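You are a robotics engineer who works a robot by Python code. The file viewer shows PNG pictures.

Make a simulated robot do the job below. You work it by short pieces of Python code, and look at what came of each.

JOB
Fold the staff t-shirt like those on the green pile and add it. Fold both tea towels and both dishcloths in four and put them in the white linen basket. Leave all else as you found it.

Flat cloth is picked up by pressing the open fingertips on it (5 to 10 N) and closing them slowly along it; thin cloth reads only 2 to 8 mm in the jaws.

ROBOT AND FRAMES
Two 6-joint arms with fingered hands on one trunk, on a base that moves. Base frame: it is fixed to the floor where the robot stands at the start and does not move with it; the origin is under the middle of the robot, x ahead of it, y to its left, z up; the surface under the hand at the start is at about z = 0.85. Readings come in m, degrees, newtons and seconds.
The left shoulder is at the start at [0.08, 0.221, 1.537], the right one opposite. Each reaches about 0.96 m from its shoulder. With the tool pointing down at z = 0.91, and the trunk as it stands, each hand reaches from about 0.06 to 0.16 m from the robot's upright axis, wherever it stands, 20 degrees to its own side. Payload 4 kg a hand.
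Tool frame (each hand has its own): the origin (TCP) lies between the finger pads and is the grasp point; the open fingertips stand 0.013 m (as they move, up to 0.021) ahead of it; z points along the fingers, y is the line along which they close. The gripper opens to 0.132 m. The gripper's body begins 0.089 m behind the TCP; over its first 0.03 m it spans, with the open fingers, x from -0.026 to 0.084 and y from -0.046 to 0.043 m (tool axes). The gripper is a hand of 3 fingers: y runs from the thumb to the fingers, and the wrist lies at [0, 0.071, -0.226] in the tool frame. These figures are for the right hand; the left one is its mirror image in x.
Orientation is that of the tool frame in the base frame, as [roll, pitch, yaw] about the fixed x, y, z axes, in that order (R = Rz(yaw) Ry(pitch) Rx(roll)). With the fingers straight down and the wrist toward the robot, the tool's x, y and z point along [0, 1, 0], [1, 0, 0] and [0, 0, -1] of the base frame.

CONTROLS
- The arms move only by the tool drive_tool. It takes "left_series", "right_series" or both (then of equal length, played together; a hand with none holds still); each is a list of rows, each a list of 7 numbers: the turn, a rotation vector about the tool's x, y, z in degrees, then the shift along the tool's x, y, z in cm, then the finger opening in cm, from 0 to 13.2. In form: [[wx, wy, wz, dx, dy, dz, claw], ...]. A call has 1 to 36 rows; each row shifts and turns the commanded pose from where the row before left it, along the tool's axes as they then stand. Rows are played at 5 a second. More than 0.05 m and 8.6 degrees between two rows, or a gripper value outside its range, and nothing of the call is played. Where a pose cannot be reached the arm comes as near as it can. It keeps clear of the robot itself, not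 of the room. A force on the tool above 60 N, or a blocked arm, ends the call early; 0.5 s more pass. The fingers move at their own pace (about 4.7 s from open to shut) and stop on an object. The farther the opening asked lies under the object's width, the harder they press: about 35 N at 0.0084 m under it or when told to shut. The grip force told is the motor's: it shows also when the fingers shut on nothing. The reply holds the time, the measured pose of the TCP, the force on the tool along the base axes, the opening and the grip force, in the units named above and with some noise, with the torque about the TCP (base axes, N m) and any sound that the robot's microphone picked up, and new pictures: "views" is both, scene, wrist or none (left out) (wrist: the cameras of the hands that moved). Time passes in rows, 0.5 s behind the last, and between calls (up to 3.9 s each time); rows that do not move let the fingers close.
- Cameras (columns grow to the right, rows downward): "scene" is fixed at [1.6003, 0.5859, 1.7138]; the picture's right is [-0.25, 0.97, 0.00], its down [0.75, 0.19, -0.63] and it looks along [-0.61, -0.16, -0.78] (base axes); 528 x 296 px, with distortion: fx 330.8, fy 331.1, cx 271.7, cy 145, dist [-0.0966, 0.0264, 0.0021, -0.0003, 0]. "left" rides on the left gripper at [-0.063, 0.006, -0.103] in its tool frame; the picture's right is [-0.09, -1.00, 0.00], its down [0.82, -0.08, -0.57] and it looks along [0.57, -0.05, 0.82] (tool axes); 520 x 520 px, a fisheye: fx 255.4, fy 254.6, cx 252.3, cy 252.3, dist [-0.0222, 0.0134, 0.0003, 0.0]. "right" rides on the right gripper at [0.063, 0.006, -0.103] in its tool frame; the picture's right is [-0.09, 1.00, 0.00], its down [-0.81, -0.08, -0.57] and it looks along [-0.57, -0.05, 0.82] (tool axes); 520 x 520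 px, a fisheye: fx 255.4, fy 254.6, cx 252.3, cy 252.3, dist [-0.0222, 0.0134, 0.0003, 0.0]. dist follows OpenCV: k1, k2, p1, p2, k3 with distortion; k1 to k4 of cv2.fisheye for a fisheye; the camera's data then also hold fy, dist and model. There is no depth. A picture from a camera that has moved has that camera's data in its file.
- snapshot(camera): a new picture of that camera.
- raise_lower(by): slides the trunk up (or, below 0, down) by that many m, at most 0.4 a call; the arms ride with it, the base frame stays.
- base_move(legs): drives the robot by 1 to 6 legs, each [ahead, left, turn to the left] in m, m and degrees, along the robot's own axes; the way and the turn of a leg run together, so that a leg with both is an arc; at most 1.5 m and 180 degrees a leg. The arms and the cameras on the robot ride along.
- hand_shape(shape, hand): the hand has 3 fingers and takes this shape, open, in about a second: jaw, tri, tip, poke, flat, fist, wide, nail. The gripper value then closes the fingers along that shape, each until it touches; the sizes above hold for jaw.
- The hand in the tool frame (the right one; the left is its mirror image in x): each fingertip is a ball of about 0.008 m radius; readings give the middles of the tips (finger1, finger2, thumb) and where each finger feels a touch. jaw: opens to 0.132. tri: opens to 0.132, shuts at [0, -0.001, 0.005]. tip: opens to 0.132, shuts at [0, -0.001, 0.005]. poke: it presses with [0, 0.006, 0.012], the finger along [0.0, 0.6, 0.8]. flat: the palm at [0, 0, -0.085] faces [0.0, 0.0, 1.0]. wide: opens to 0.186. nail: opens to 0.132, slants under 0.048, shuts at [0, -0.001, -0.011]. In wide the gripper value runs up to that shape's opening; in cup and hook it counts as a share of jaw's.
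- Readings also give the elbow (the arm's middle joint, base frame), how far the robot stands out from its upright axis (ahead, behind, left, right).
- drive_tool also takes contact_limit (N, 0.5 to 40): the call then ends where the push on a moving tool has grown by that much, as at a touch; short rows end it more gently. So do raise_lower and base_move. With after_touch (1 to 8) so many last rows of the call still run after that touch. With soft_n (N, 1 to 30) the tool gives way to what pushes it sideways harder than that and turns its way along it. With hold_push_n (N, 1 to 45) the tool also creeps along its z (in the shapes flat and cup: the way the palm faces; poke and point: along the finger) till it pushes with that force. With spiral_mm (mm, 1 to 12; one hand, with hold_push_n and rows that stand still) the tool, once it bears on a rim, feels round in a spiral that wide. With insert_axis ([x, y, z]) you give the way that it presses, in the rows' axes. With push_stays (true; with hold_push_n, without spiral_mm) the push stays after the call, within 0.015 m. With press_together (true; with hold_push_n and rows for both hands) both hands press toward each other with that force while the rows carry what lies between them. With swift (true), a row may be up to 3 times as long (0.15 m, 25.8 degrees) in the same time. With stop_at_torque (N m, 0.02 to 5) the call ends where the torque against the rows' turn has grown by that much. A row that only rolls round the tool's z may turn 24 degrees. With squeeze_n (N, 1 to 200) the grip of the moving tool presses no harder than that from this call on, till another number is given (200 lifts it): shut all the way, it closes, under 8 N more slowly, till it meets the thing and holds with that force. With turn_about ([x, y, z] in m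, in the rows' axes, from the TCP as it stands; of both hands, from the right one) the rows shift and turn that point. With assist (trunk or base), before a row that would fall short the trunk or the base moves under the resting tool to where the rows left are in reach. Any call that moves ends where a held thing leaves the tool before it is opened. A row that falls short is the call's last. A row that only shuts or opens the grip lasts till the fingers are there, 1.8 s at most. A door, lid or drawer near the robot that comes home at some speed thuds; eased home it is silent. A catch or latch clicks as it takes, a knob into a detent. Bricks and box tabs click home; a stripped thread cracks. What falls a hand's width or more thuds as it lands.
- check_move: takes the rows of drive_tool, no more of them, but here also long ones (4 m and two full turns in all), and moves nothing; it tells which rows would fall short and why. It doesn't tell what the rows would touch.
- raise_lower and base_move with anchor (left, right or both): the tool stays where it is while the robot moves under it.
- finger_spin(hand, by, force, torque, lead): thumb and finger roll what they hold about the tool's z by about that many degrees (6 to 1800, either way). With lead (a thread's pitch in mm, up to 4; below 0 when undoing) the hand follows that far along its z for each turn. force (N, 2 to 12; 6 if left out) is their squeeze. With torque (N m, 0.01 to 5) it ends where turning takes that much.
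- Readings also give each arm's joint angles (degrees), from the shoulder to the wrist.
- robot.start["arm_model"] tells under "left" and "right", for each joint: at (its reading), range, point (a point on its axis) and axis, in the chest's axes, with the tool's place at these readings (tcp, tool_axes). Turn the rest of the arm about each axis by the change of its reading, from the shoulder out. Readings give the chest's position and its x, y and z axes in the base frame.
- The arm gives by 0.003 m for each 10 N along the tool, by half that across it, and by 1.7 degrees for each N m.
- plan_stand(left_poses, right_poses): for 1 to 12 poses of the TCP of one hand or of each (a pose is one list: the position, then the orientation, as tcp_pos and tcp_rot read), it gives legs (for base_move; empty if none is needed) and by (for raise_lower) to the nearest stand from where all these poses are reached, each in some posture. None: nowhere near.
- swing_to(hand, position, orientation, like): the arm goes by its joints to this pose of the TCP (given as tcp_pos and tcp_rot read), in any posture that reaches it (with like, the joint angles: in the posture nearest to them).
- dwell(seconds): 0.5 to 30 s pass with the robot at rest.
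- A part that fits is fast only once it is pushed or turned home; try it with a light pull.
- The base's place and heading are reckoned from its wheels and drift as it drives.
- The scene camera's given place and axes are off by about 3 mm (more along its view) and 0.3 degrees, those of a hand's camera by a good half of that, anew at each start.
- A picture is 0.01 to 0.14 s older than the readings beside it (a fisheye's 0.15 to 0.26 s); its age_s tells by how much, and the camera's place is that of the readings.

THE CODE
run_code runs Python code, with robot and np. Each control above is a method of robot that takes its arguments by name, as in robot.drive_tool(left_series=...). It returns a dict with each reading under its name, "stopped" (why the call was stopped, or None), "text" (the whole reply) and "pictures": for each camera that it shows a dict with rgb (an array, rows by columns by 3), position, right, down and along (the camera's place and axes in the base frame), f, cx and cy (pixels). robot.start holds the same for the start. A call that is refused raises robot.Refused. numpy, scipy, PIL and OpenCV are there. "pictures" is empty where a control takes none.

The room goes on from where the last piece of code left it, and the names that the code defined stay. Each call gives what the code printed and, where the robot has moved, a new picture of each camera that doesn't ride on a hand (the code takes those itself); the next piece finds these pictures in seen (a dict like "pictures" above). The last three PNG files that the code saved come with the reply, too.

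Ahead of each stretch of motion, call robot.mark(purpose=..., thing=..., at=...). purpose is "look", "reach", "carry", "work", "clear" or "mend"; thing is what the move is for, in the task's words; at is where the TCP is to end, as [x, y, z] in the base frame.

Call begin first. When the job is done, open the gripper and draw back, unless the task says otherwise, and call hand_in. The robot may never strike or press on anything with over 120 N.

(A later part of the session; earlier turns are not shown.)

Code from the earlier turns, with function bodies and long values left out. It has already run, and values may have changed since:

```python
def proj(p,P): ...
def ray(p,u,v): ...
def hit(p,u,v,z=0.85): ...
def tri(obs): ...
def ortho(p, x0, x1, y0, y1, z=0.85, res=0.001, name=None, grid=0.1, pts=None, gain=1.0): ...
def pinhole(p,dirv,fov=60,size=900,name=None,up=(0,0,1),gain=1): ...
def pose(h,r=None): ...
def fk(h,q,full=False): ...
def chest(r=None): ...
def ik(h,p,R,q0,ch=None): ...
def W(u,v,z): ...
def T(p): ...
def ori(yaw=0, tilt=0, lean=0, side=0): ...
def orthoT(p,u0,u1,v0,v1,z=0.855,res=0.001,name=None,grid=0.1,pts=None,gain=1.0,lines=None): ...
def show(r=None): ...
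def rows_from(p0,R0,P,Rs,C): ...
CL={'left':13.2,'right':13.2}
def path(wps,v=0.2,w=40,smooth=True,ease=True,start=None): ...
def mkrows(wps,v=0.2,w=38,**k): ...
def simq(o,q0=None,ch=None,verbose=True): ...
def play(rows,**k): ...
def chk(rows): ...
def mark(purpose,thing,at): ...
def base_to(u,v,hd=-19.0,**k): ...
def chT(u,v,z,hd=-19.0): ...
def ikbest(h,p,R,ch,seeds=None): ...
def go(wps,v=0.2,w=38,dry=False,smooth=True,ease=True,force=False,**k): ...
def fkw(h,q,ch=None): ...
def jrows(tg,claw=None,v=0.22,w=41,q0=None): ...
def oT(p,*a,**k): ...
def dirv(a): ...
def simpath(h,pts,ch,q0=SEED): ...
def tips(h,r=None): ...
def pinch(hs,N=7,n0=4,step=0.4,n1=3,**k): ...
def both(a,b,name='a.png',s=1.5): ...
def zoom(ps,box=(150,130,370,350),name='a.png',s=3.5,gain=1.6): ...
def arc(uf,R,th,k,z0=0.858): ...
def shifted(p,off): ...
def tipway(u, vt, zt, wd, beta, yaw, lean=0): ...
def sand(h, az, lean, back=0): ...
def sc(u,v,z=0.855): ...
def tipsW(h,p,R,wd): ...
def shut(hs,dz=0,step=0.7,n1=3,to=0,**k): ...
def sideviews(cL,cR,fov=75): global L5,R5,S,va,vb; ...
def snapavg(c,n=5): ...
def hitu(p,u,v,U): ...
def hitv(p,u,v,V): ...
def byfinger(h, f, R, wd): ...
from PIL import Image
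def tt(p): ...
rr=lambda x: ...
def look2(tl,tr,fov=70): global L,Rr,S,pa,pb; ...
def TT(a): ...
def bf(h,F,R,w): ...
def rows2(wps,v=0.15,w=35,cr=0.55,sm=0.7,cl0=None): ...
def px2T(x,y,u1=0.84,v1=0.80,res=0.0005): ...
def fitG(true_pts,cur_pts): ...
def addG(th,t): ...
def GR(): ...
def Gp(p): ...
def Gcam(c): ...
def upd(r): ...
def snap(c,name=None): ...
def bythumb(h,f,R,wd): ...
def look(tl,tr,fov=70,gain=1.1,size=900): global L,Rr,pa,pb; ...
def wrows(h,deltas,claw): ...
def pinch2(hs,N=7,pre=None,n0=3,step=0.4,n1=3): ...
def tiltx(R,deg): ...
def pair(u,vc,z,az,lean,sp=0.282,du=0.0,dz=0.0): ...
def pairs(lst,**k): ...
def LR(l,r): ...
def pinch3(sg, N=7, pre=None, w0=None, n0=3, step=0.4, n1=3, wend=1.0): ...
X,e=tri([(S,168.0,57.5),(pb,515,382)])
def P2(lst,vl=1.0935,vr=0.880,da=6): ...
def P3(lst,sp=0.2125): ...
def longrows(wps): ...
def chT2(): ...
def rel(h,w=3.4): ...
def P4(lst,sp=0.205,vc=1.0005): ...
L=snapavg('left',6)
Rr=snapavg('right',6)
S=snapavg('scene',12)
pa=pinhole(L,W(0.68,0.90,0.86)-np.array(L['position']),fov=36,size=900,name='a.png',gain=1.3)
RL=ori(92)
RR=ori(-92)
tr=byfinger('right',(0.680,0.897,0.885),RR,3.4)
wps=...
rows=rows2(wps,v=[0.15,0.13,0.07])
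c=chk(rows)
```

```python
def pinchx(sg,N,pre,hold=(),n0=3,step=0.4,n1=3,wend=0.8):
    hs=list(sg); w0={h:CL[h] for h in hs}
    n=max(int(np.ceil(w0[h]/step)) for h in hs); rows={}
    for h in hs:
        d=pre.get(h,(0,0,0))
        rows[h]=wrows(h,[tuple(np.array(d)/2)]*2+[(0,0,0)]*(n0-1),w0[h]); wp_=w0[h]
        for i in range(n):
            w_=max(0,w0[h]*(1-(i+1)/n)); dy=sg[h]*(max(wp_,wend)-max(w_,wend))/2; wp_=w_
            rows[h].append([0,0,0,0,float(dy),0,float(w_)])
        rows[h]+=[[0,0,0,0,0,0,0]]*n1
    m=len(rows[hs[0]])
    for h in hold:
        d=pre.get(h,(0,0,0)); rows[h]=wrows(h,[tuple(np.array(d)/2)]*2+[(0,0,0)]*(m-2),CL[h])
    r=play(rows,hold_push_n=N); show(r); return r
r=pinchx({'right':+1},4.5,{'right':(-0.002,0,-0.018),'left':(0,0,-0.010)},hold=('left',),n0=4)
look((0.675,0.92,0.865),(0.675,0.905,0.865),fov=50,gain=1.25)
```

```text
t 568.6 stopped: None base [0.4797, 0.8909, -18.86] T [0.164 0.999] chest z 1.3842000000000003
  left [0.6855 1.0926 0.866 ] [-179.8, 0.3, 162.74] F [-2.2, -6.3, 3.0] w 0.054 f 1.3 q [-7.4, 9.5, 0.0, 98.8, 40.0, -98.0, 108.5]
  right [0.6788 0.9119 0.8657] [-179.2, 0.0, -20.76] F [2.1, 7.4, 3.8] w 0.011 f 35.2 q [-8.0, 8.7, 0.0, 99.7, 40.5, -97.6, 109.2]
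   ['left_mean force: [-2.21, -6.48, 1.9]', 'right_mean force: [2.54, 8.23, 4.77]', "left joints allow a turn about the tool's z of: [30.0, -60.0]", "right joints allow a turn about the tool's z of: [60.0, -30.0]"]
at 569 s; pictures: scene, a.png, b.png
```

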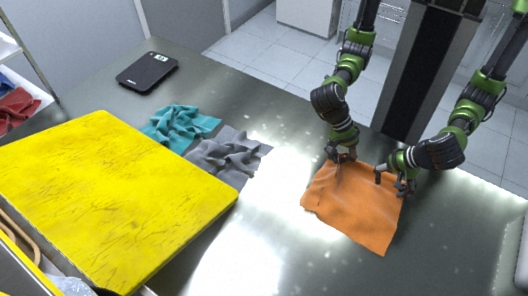

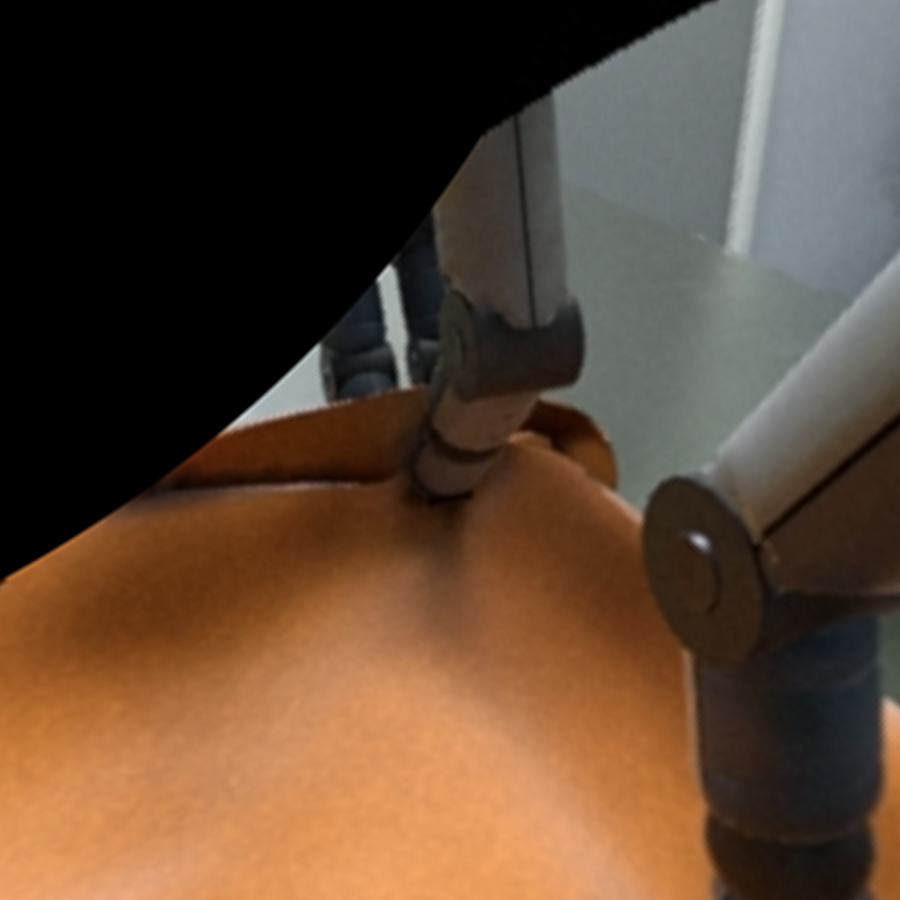

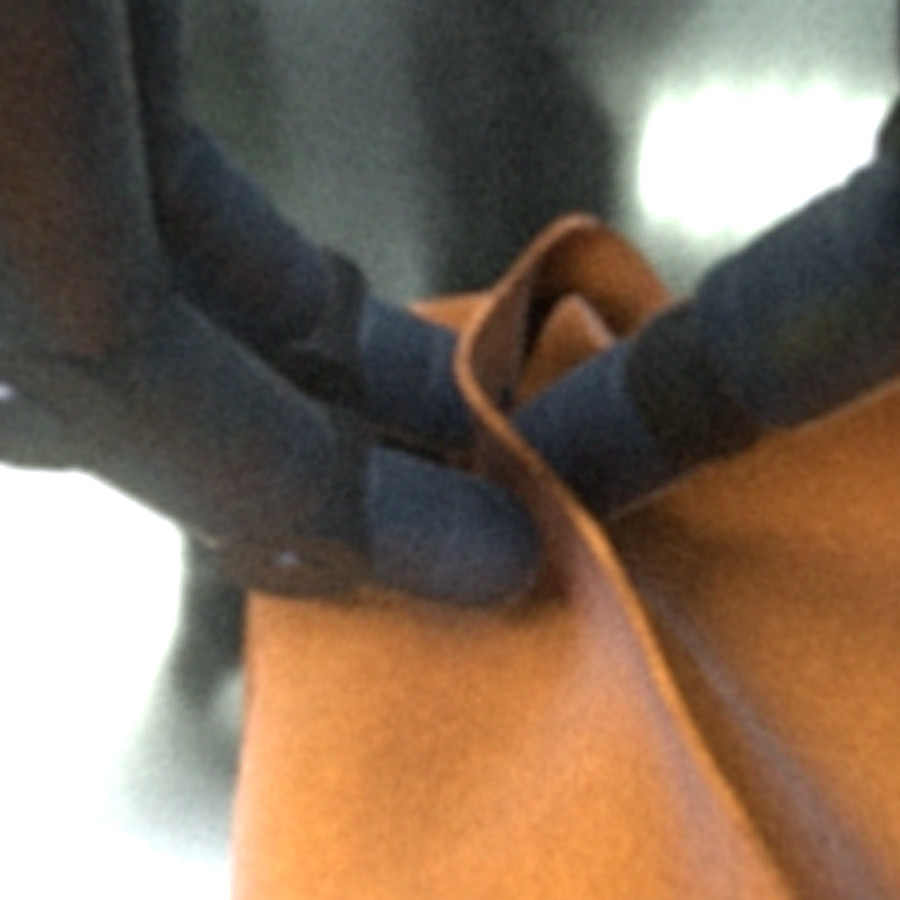

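```python
rows={'right':wrows('right',[(0,0.002,0.006),(0,0.001,0.008),(0,0,0.008),(0,0,0),(0,0,0)],0)}
r=play(rows); show(r)
look((0.675,0.92,0.87),(0.675,0.912,0.88),fov=55,gain=1.25)
```

```text
t 570.0 stopped: None base [0.4797, 0.8909, -18.86] T [0.164 0.999] chest z 1.3842000000000003
  left [0.6851 1.0927 0.866 ] [-179.8, 0.3, 162.74] F [-2.2, -5.4, 3.6] w 0.0535 f 0.5 q [-7.3, 9.4, 0.0, 99.0, 40.0, -98.0, 108.5]
  right [0.678  0.9137 0.8849] [-179.3, 0.1, -20.86] F [2.1, 6.0, -1.4] w 0.0106 f 34.4 q [-8.3, 9.3, 0.0, 102.3, 40.6, -99.8, 111.7]
   ['left_mean force: [-1.85, -5.32, 3.61]', 'right_mean force: [1.99, 6.1, -1.42]', "right joints allow a turn about the tool's z of: [60.0, -20.0]"]
at 570 s; pictures: scene, a.png, b.png
```

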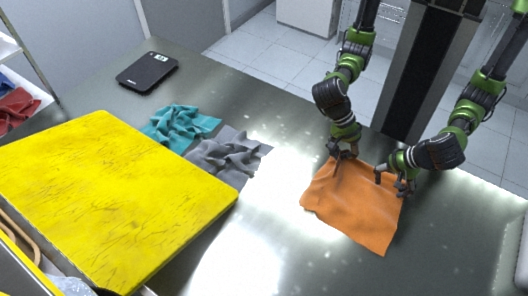

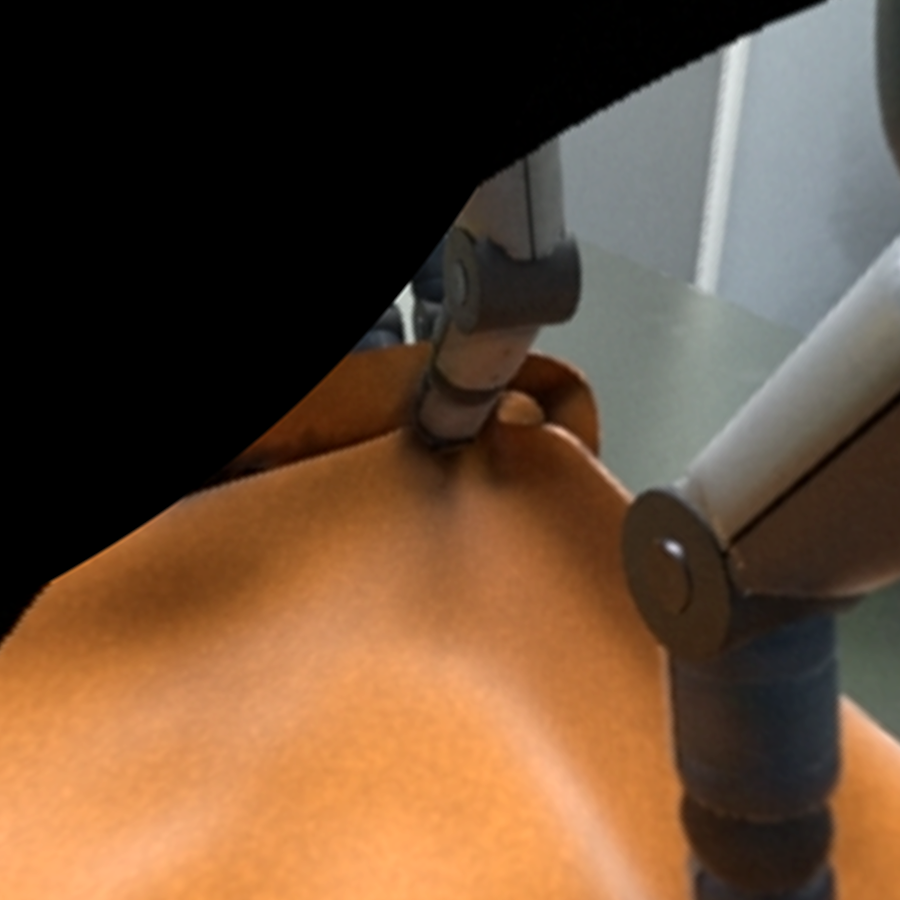

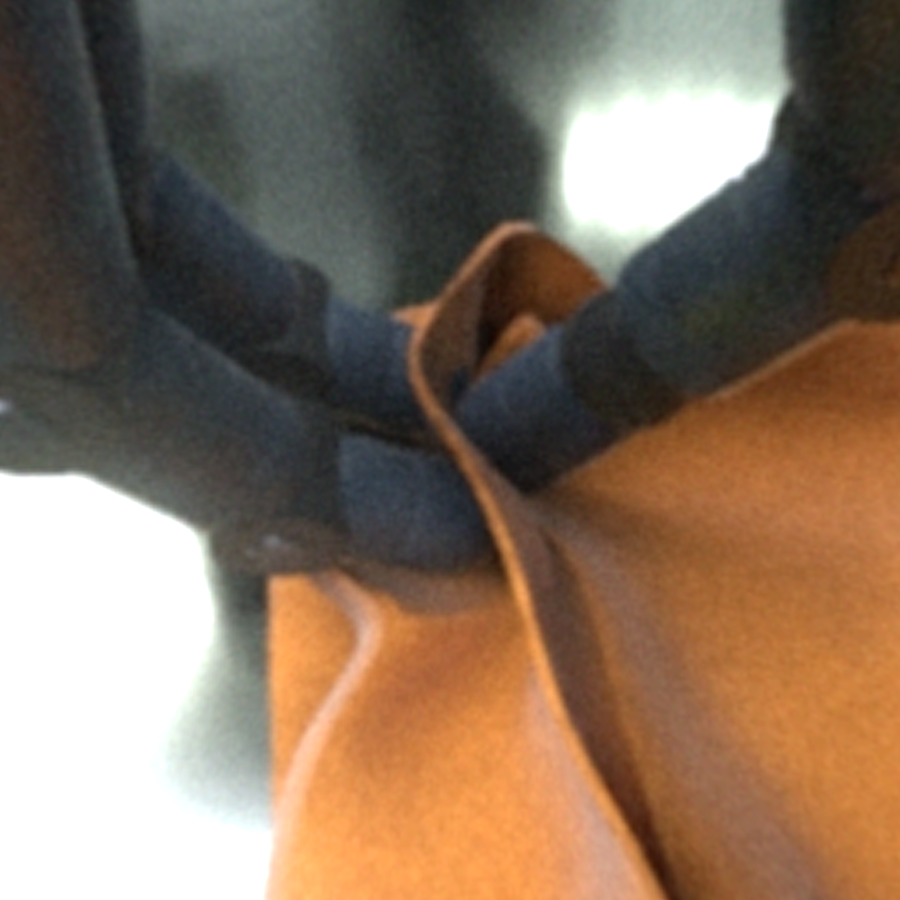

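```python
rows={'right':wrows('right',[(0,0,0)]*3+[(0,-0.002,0.001)]*4+[(0,0,0)]*2,0)}
r=play(rows,squeeze_n=4); show(r)
look((0.675,0.92,0.87),(0.675,0.905,0.885),fov=55,gain=1.25)
```

```text
t 571.9 stopped: None base [0.4797, 0.8909, -18.86] T [0.164 0.999] chest z 1.3842000000000003
  left [0.685  1.0945 0.8653] [179.9, 0.2, 162.84] F [-0.4, 0.6, 3.9] w 0.0466 f 0.8 q [-7.2, 9.4, 0.0, 98.9, 39.8, -98.2, 108.4]
  right [0.6783 0.9042 0.8898] [-179.6, 0.0, -20.96] F [0.1, 0.3, -0.5] w 0.0036 f 4.7 q [-7.2, 9.4, 0.0, 103.1, 40.7, -101.2, 111.5]
   ['left_mean force: [-0.35, 0.38, 3.79]', 'right_mean force: [-0.09, 0.31, -0.6]', "right joints allow a turn about the tool's z of: [60.0, -20.0]"]
at 572 s; pictures: scene, a.png, b.png
```

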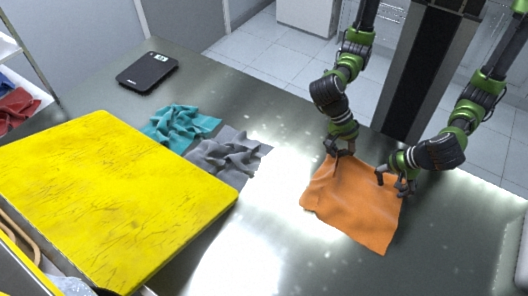

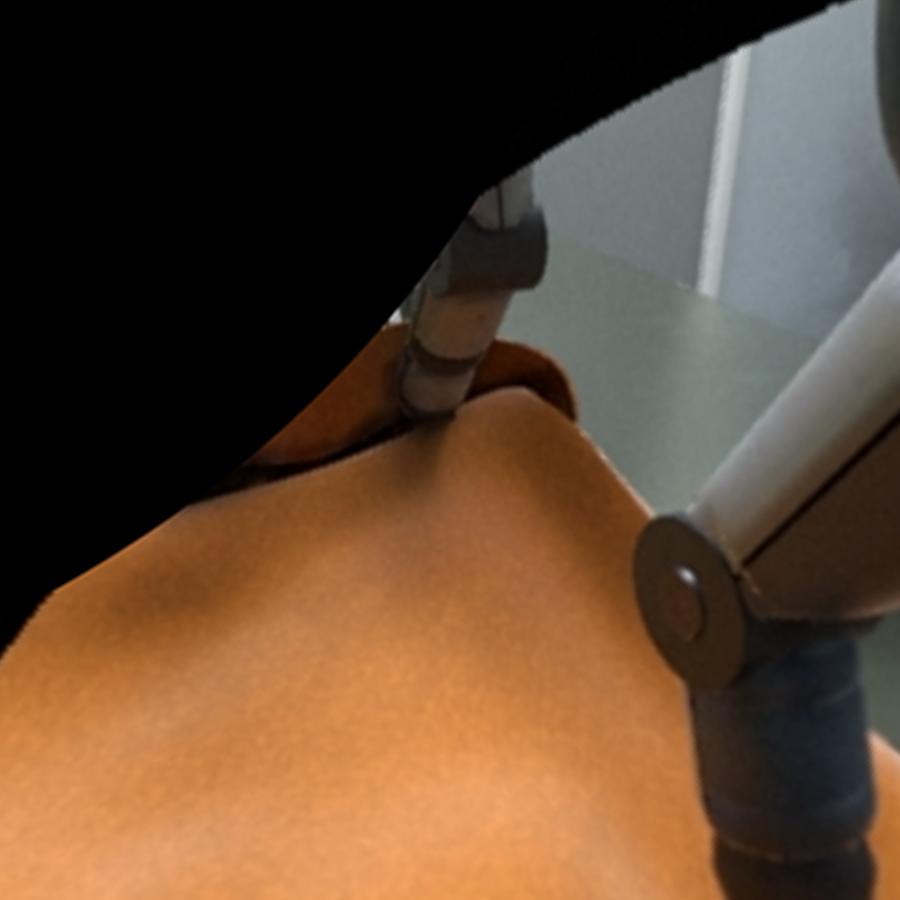

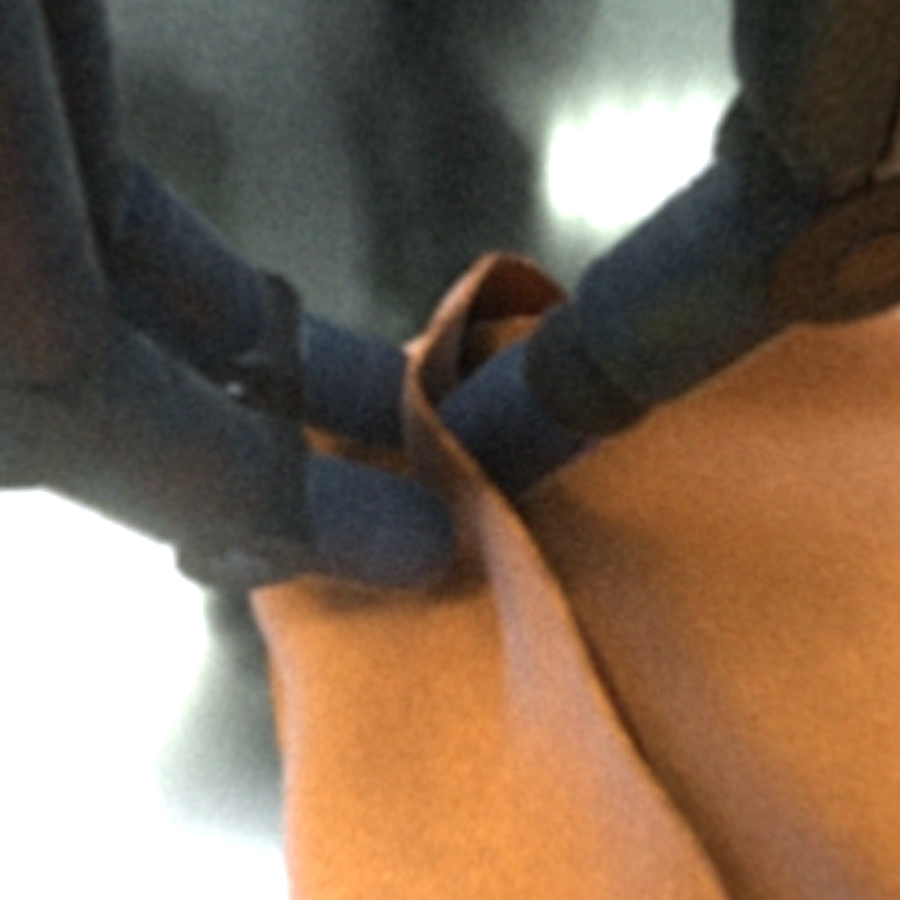

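```python
rows={'right':wrows('right',[(0,0,0)]+[(-0.001,-0.012,0.004)]*3+[(-0.001,-0.012,0)]*3+[(0,-0.010,-0.004)]*3+[(0,-0.005,-0.001)]*3,0)}
r=play(rows,squeeze_n=200,contact_limit=3.5); show(r)
look((0.68,0.9,0.87),(0.68,0.84,0.87),fov=75,gain=1.25)
S=snapavg('scene',4); orthoT(S,0.55,1.0,0.74,1.22,z=0.856,res=0.0006,gain=1.15,grid=0.05,name='c.png');
```

```text
t 577.4 stopped: None base [0.4797, 0.8909, -18.86] T [0.164 0.999] chest z 1.3842000000000003
  left [0.6849 1.0939 0.8651] [179.9, 0.2, 162.74] F [-1.2, -1.2, 3.1] w 0.047 f 0.8 q [-7.3, 9.4, 0.0, 98.9, 39.8, -98.1, 108.4]
  right [0.6722 0.7886 0.8866] [-179.5, -0.0, -20.96] F [1.1, 2.6, -0.9] w 0.0038 f 34.8 q [8.4, 8.5, 0.0, 103.7, 43.6, -110.7, 100.1]
   ["right joints allow a turn about the tool's z of: [80.0, 0.0]"]
at 578 s; pictures: scene, a.png, b.png, c.png
```

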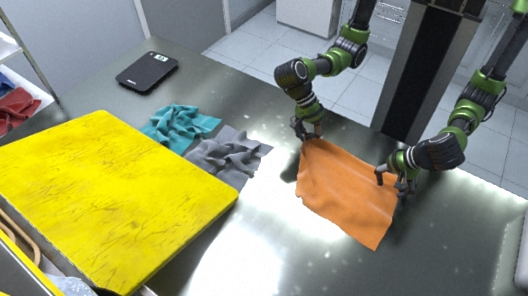

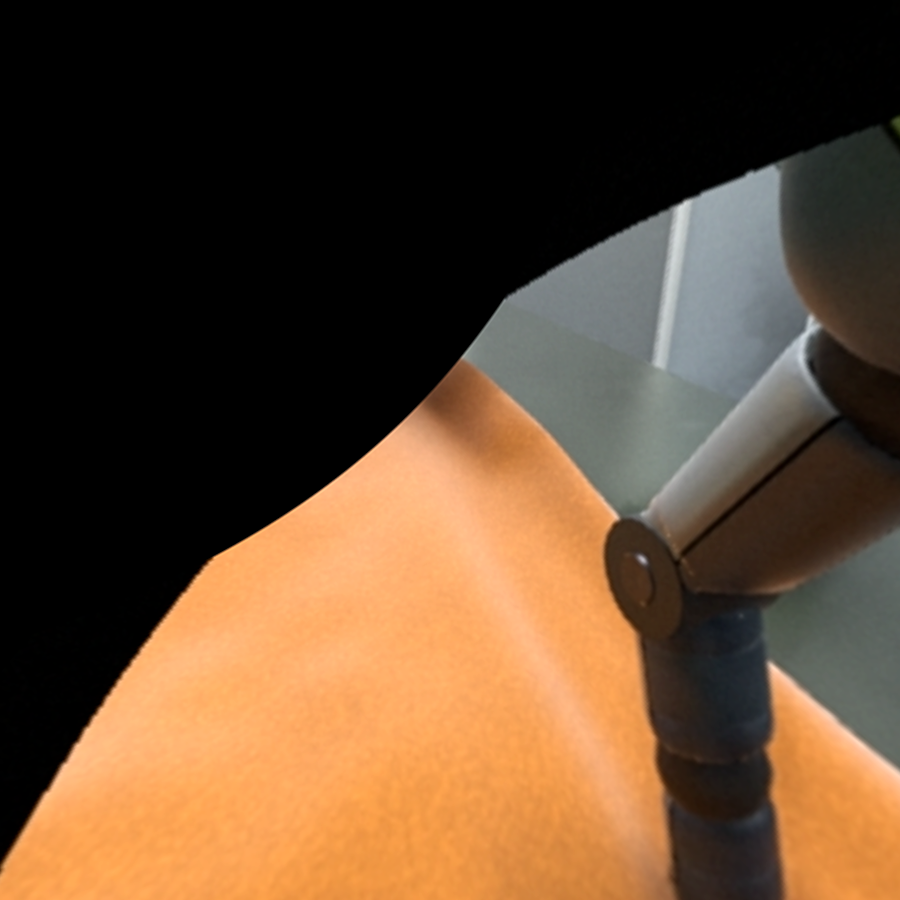

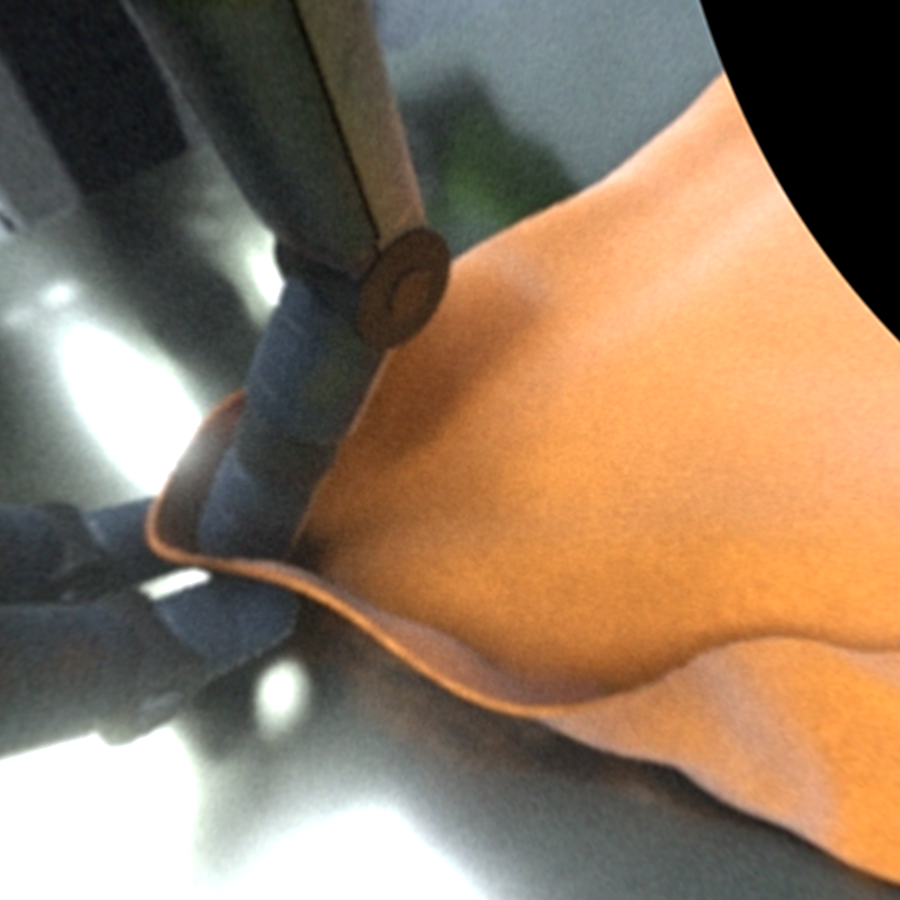

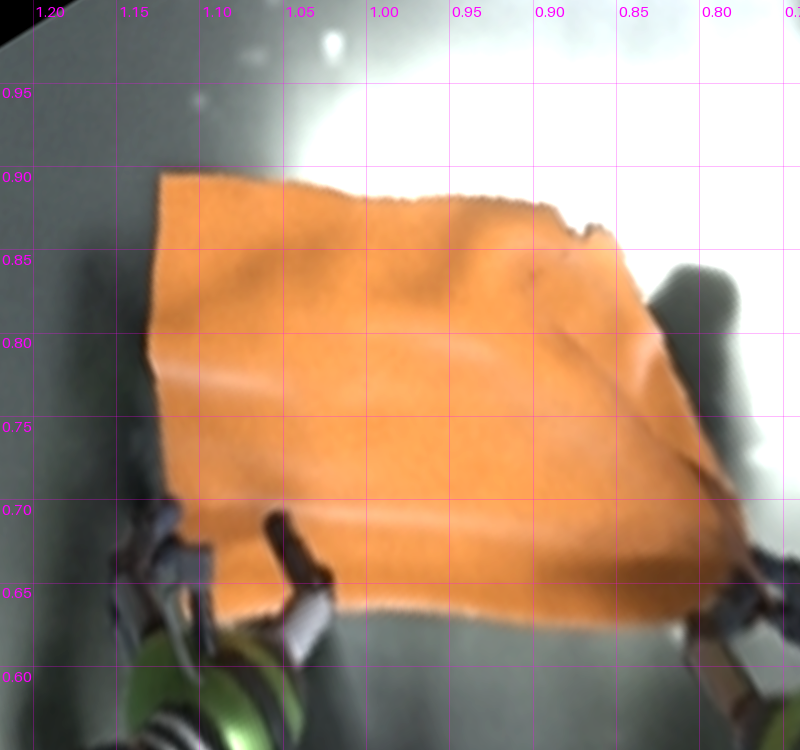

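```python
mark('reach','orange tea towel',W(0.675,0.95,0.95))
pl=T(pose('left')[0]); 
wps={'left':[(W(pl[0],pl[1],pl[2]),RL,5.8),(W(pl[0],pl[1],pl[2]+0.004),RL,5.8),(W(0.683,1.09,0.91),RL,5.8),(W(0.68,1.03,0.95),ori(91),5.8),(W(0.675,0.96,0.95),ori(90),5.8)],
     'right':[(W(0.672,0.786,0.876),RR,0.4),(W(0.672,0.768,0.876),RR,3.0),(W(0.68,0.757,0.915),RR,4.5),(W(0.78,0.85,0.955),ori(-91),5.8),(W(0.845,0.955,0.95),ori(-90),5.8)]}
rows=rows2(wps,v=[0.04,0.04,0.1,0.17,0.15]); c=chk(rows)
if 'fall short' not in c['text']:
    r=play(rows); show(r)
    S=snapavg('scene',4); 
    orthoT(S,0.55,0.98,0.72,1.18,z=0.856,res=0.0006,gain=1.15,grid=0.05,name='a.png')
    L=snapavg('left',2); Rr=snapavg('right',2)
    i1=orthoT(L,0.55,0.98,0.72,1.18,z=0.856,res=0.0006,gain=1.3,grid=0.05,name='b.png')
    i2=orthoT(Rr,0.55,0.98,0.72,1.18,z=0.856,res=0.0006,gain=1.1,grid=0.05,name='c.png')
```

```text
every row is in reach
left fingertips at the last pose, as now bent (base frame): [[0.984, 0.767, 0.944], [0.961, 0.773, 0.944], [0.957, 0.709, 0.945]]
right fingertips at the last pose, as now bent (base frame): [[1.139, 0.687, 0.947], [1.116, 0.692, 0.947], [1.129, 0.698, 0.95]]
t 581.9 stopped: None base [0.4797, 0.8909, -18.86] T [0.164 0.999] chest z 1.3841000000000003
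  left [0.6759 0.9603 0.9495] [179.7, -0.3, 161.24] F [0.0, 1.0, 1.5] w 0.0578 f 0.0 q [-24.0, 17.8, 0.0, 102.3, 36.2, -99.2, 127.0]
  right [0.8454 0.9536 0.9496] [179.9, 0.2, -19.46] F [-0.1, 0.1, -0.7] w 0.0571 f 0.1 q [-10.0, 38.8, 0.0, 67.8, 39.4, -96.2, 108.6]
   ["left joints allow a turn about the tool's z of: [30.0, -50.0]", "right joints allow a turn about the tool's z of: [60.0, -40.0]"]
at 582 s; pictures: scene, a.png, b.png, c.png
```

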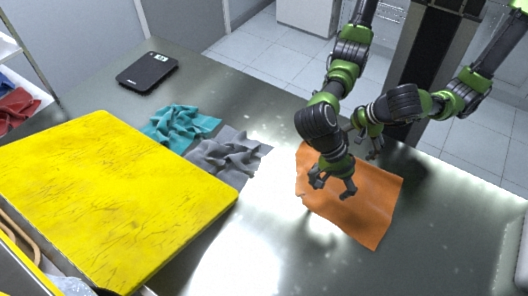

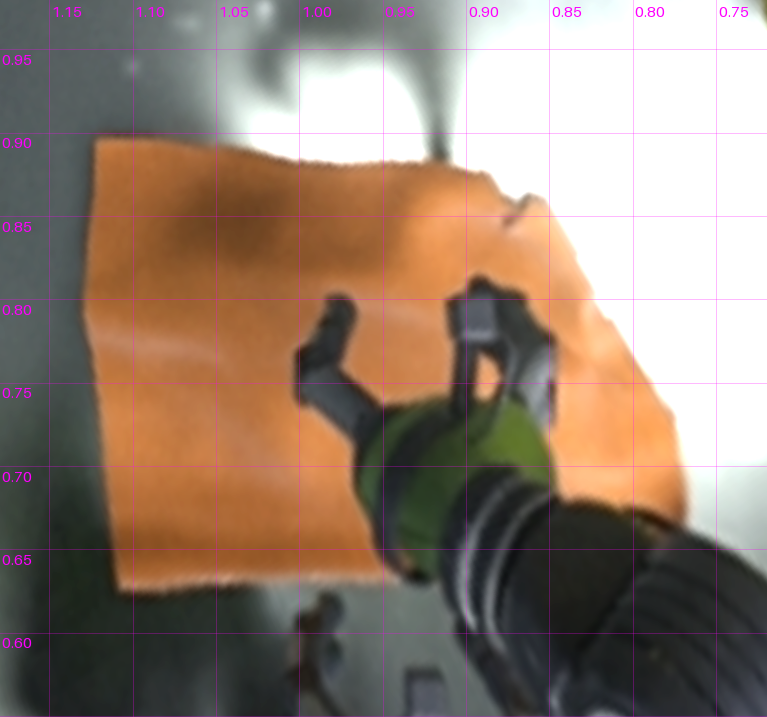

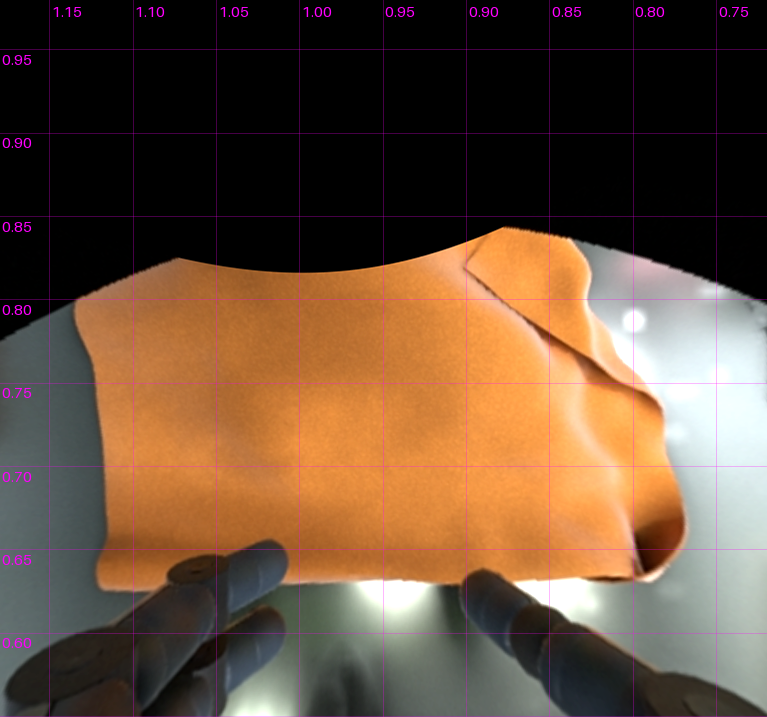

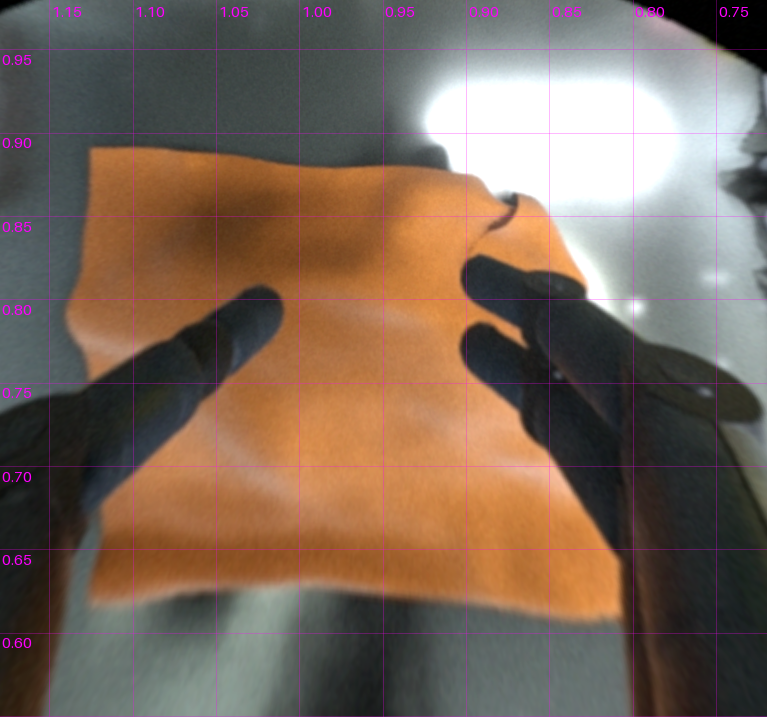

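```python
RL=tiltx(ori(89),-1); RR=tiltx(ori(-91),-1)
wps={'left':[(W(0.673,0.947,0.90),RL,5.7),(W(0.673,0.946,0.876),RL,5.7)],'right':[(W(0.838,0.952,0.90),RR,5.7),(W(0.838,0.952,0.876),RR,5.7)]}
rows=rows2(wps,v=[0.13,0.07]); c=chk(rows)
if 'fall short' not in c['text']:
    r=play(rows); show(r); print(np.round(tips('left'),3),np.round(tips('right'),3))
    r=pinch3({'left':0,'right':0},N=8,pre={'left':(0,0,-0.006),'right':(0,0,-0.006)})
    look((0.68,0.946,0.86),(0.845,0.952,0.86),fov=65,gain=1.25)
```

```text
every row is in reach
left fingertips at the last pose, as now bent (base frame): [[0.981, 0.761, 0.871], [0.958, 0.768, 0.871], [0.949, 0.693, 0.871]]
right fingertips at the last pose, as now bent (base frame): [[1.123, 0.655, 0.872], [1.1, 0.661, 0.872], [1.131, 0.731, 0.872]]
t 583.4 stopped: None base [0.4797, 0.8909, -18.86] T [0.164 0.999] chest z 1.3842000000000003
  left [0.6736 0.9459 0.8759] [179.5, -0.0, 160.14] F [-0.5, 0.8, 1.8] w 0.0578 f 0.0 q [-25.8, 15.0, 0.0, 93.3, 35.2, -89.3, 120.5]
  right [0.8388 0.9522 0.8761] [178.9, -0.3, -19.56] F [-0.3, -0.7, 0.0] w 0.0571 f 0.1 q [-10.5, 36.0, 0.0, 60.6, 38.0, -87.9, 102.4]
   ["left joints allow a turn about the tool's z of: [40.0, -50.0]", "right joints allow a turn about the tool's z of: [60.0, -60.0]"]
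[[0.686 0.982 0.871]
 [0.661 0.983 0.871]
 [0.673 0.908 0.871]] [[0.85  0.915 0.872]
 [0.827 0.915 0.872]
 [0.84  0.99  0.871]]
t 593.8 stopped: None base [0.4797, 0.8909, -18.86] T [0.164 0.999] chest z 1.3843000000000003
  left [0.6729 0.9464 0.8636] [179.5, 0.1, 160.14] F [0.3, 1.6, 8.6] w 0.0082 f 35.5 q [-25.8, 14.7, 0.0, 91.6, 35.2, -87.5, 119.3]
  right [0.8388 0.9524 0.8629] [178.9, -0.5, -19.56] F [0.0, -0.9, 8.3] w 0.012 f 35.3 q [-10.4, 36.3, 0.0, 57.8, 38.0, -85.9, 100.8]
   ['left_mean force: [0.0, 1.17, 7.13]', 'right_mean force: [-0.54, -0.5, 7.8]', "left joints allow a turn about the tool's z of: [50.0, -50.0]", "right joints allow a turn about the tool's z of: [60.0, -50.0]"]
at 594 s; pictures: scene, a.png, b.png
```

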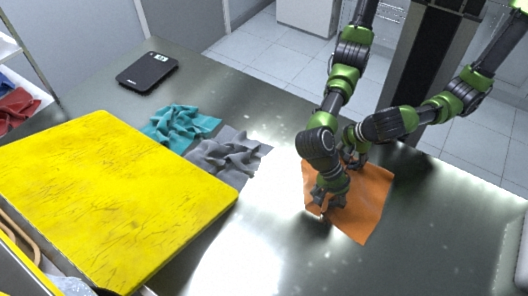

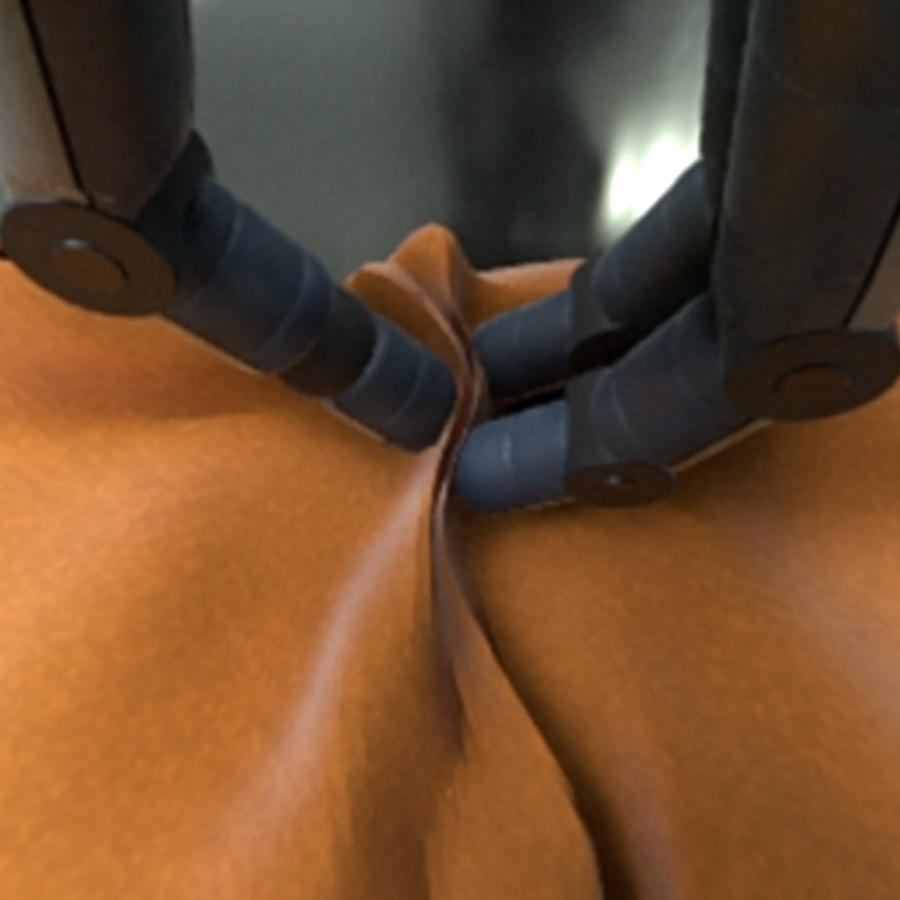

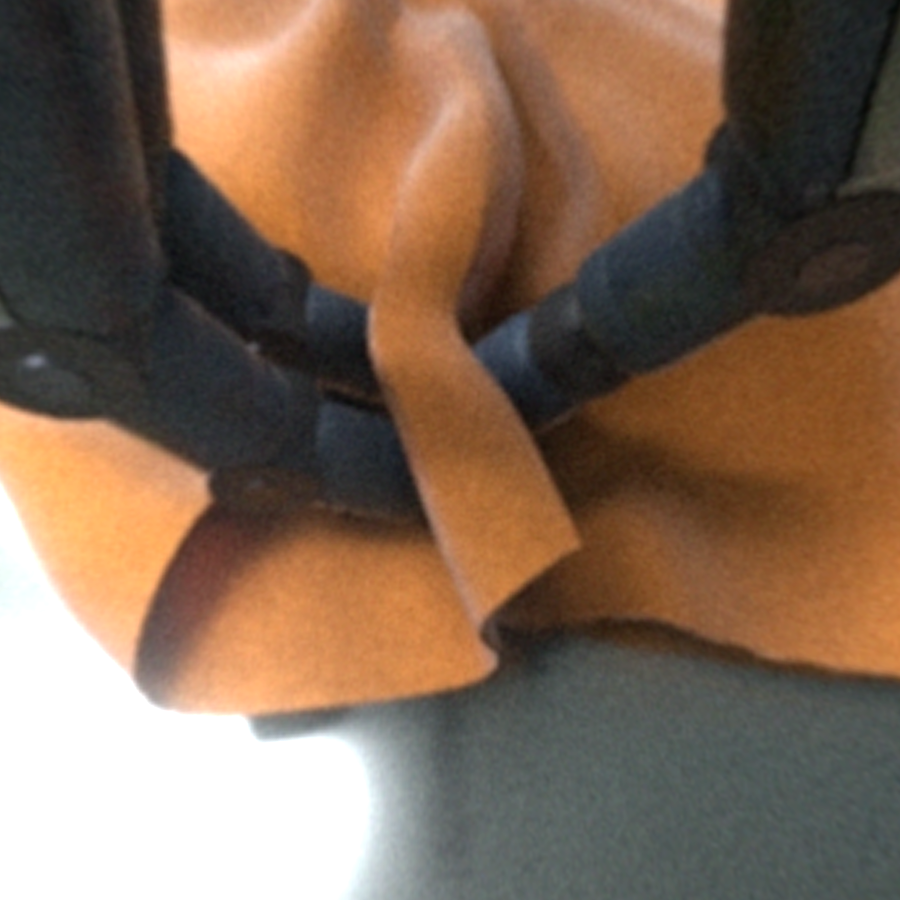

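```python
mark('work','orange tea towel',W(0.673,0.946,1.14))
wps={'left':[(W(0.673,0.9464,0.885),RL,0),(W(0.672,0.948,0.975),ori(90),0)],'right':[(W(0.8388,0.9524,0.885),RR,0),(W(0.840,0.950,0.975),ori(-90),0)]}
rows=rows2(wps,v=[0.07,0.11]); c=chk(rows)
if 'fall short' not in c['text']:
    r=play(rows); show(r)
    look((0.70,0.948,0.92),(0.85,0.95,0.92),fov=90,gain=1.3)
    S=snapavg('scene',4); Image.fromarray(S['rgb'][130:270,270:420]).resize((1050,980),Image.LANCZOS).point(lambda x:min(255,int(x*1.3))).save('c.png')
```

```text
every row is in reach
left fingertips at the last pose, as now bent (base frame): [[0.973, 0.736, 0.969], [0.95, 0.743, 0.969], [0.957, 0.723, 0.97]]
right fingertips at the last pose, as now bent (base frame): [[1.132, 0.68, 0.968], [1.108, 0.684, 0.969], [1.124, 0.699, 0.97]]
t 595.7 stopped: None base [0.4797, 0.8909, -18.86] T [0.164 0.999] chest z 1.3841000000000003
  left [0.6722 0.9475 0.9723] [179.6, 0.0, 160.74] F [0.0, 1.2, 0.5] w 0.0077 f 34.7 q [-25.7, 19.5, 0.0, 103.9, 35.9, -101.2, 129.6]
  right [0.8392 0.9493 0.9711] [-179.9, 0.5, -19.06] F [0.0, -0.3, -0.9] w 0.0113 f 35.3 q [-9.7, 38.7, 0.0, 71.7, 40.2, -99.7, 110.7]
   ["left joints allow a turn about the tool's z of: [20.0, -50.0]", "right joints allow a turn about the tool's z of: [50.0, -30.0]"]
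at 596 s; pictures: scene, a.png, b.png, c.png
```

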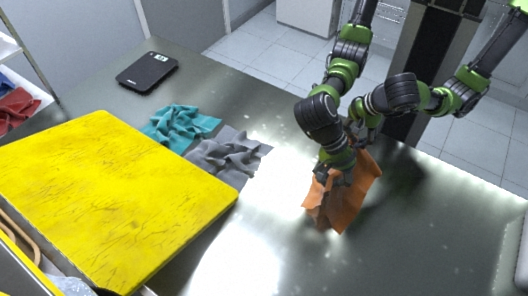

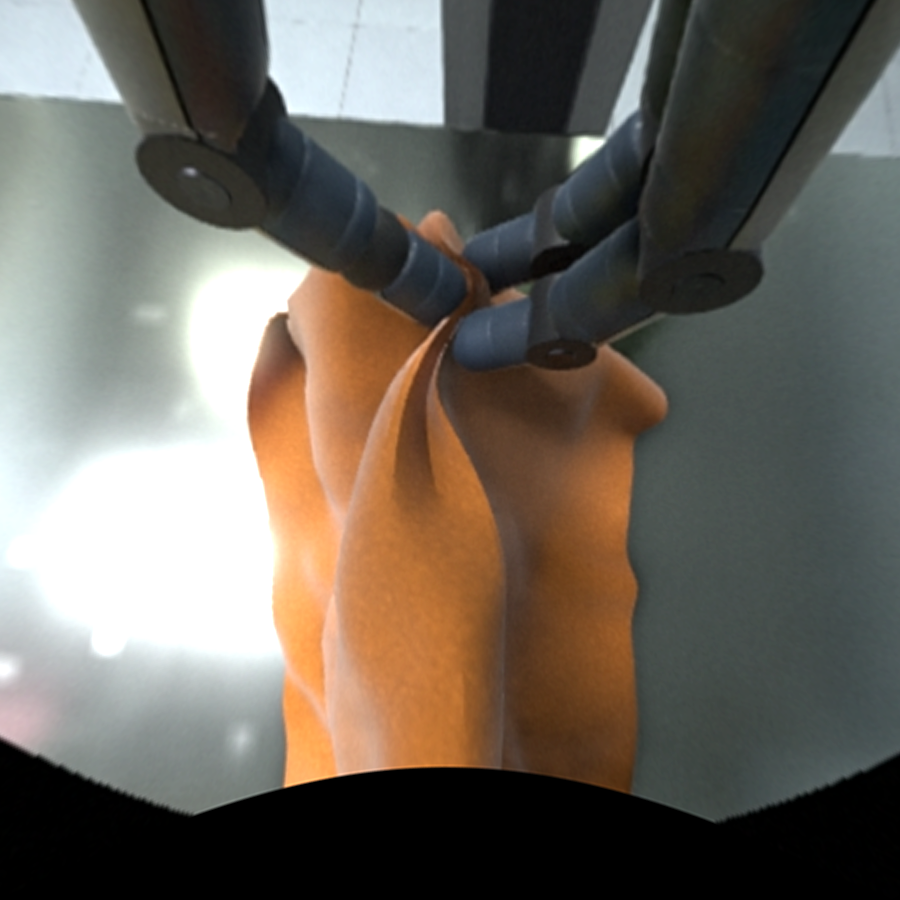

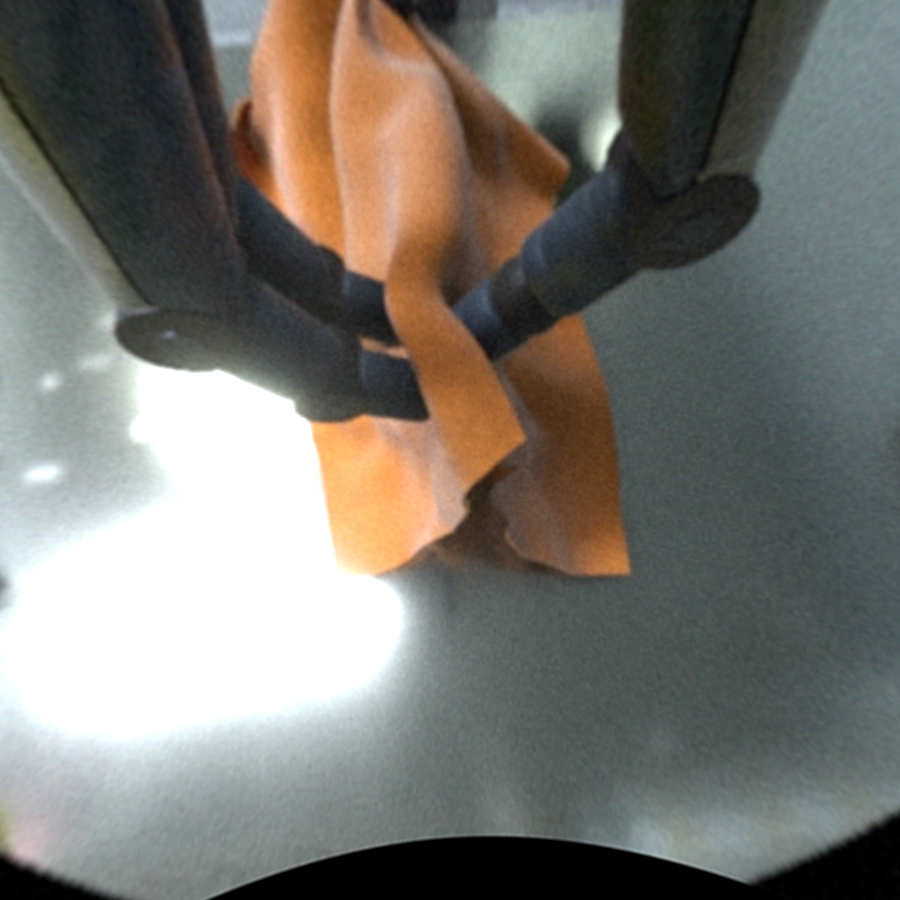

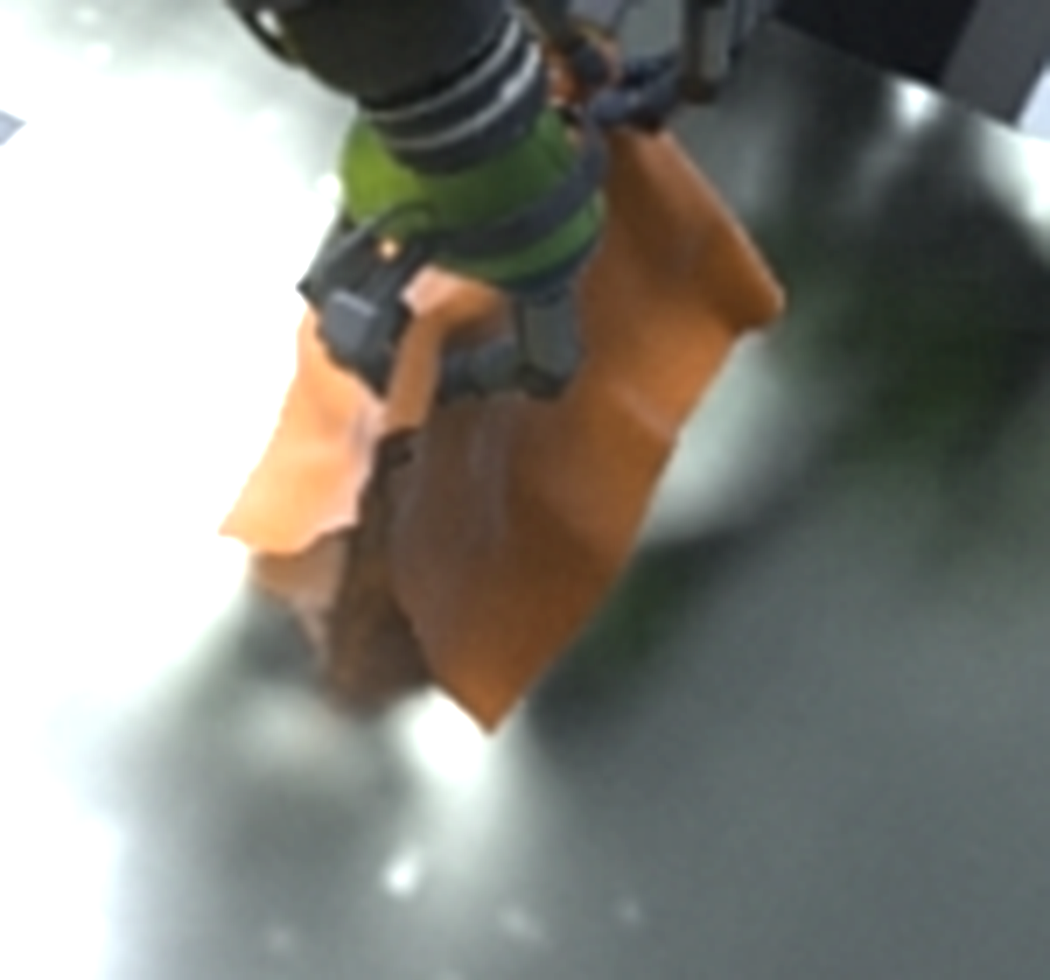

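```python
mark('carry','orange tea towel',W(0.672,0.948,1.15))
r=upd(robot.raise_lower(by=0.18)); show(r)
look((0.70,0.948,1.07),(0.86,0.95,1.06),fov=80,gain=1.3)
S=snapavg('scene',6); Image.fromarray(S['rgb'][100:240,270:420]).resize((1050,980),Image.LANCZOS).point(lambda x:min(255,int(x*1.4))).save('c.png')
```

```text
t 599.1 stopped: None base [0.4797, 0.8909, -18.86] T [0.164 0.999] chest z 1.5643000000000005
  left [0.6728 0.9478 1.1512] [179.6, -0.1, 160.64] F [0.0, 1.0, 1.0] w 0.0077 f 34.9 q [-25.7, 19.4, 0.0, 103.8, 35.9, -101.1, 129.5]
  right [0.8402 0.949  1.1496] [-179.9, 0.5, -19.06] F [-0.5, 0.1, -1.6] w 0.0113 f 34.9 q [-9.6, 38.7, 0.0, 71.4, 40.1, -99.5, 110.5]
at 600 s; pictures: scene, a.png, b.png, c.png
```

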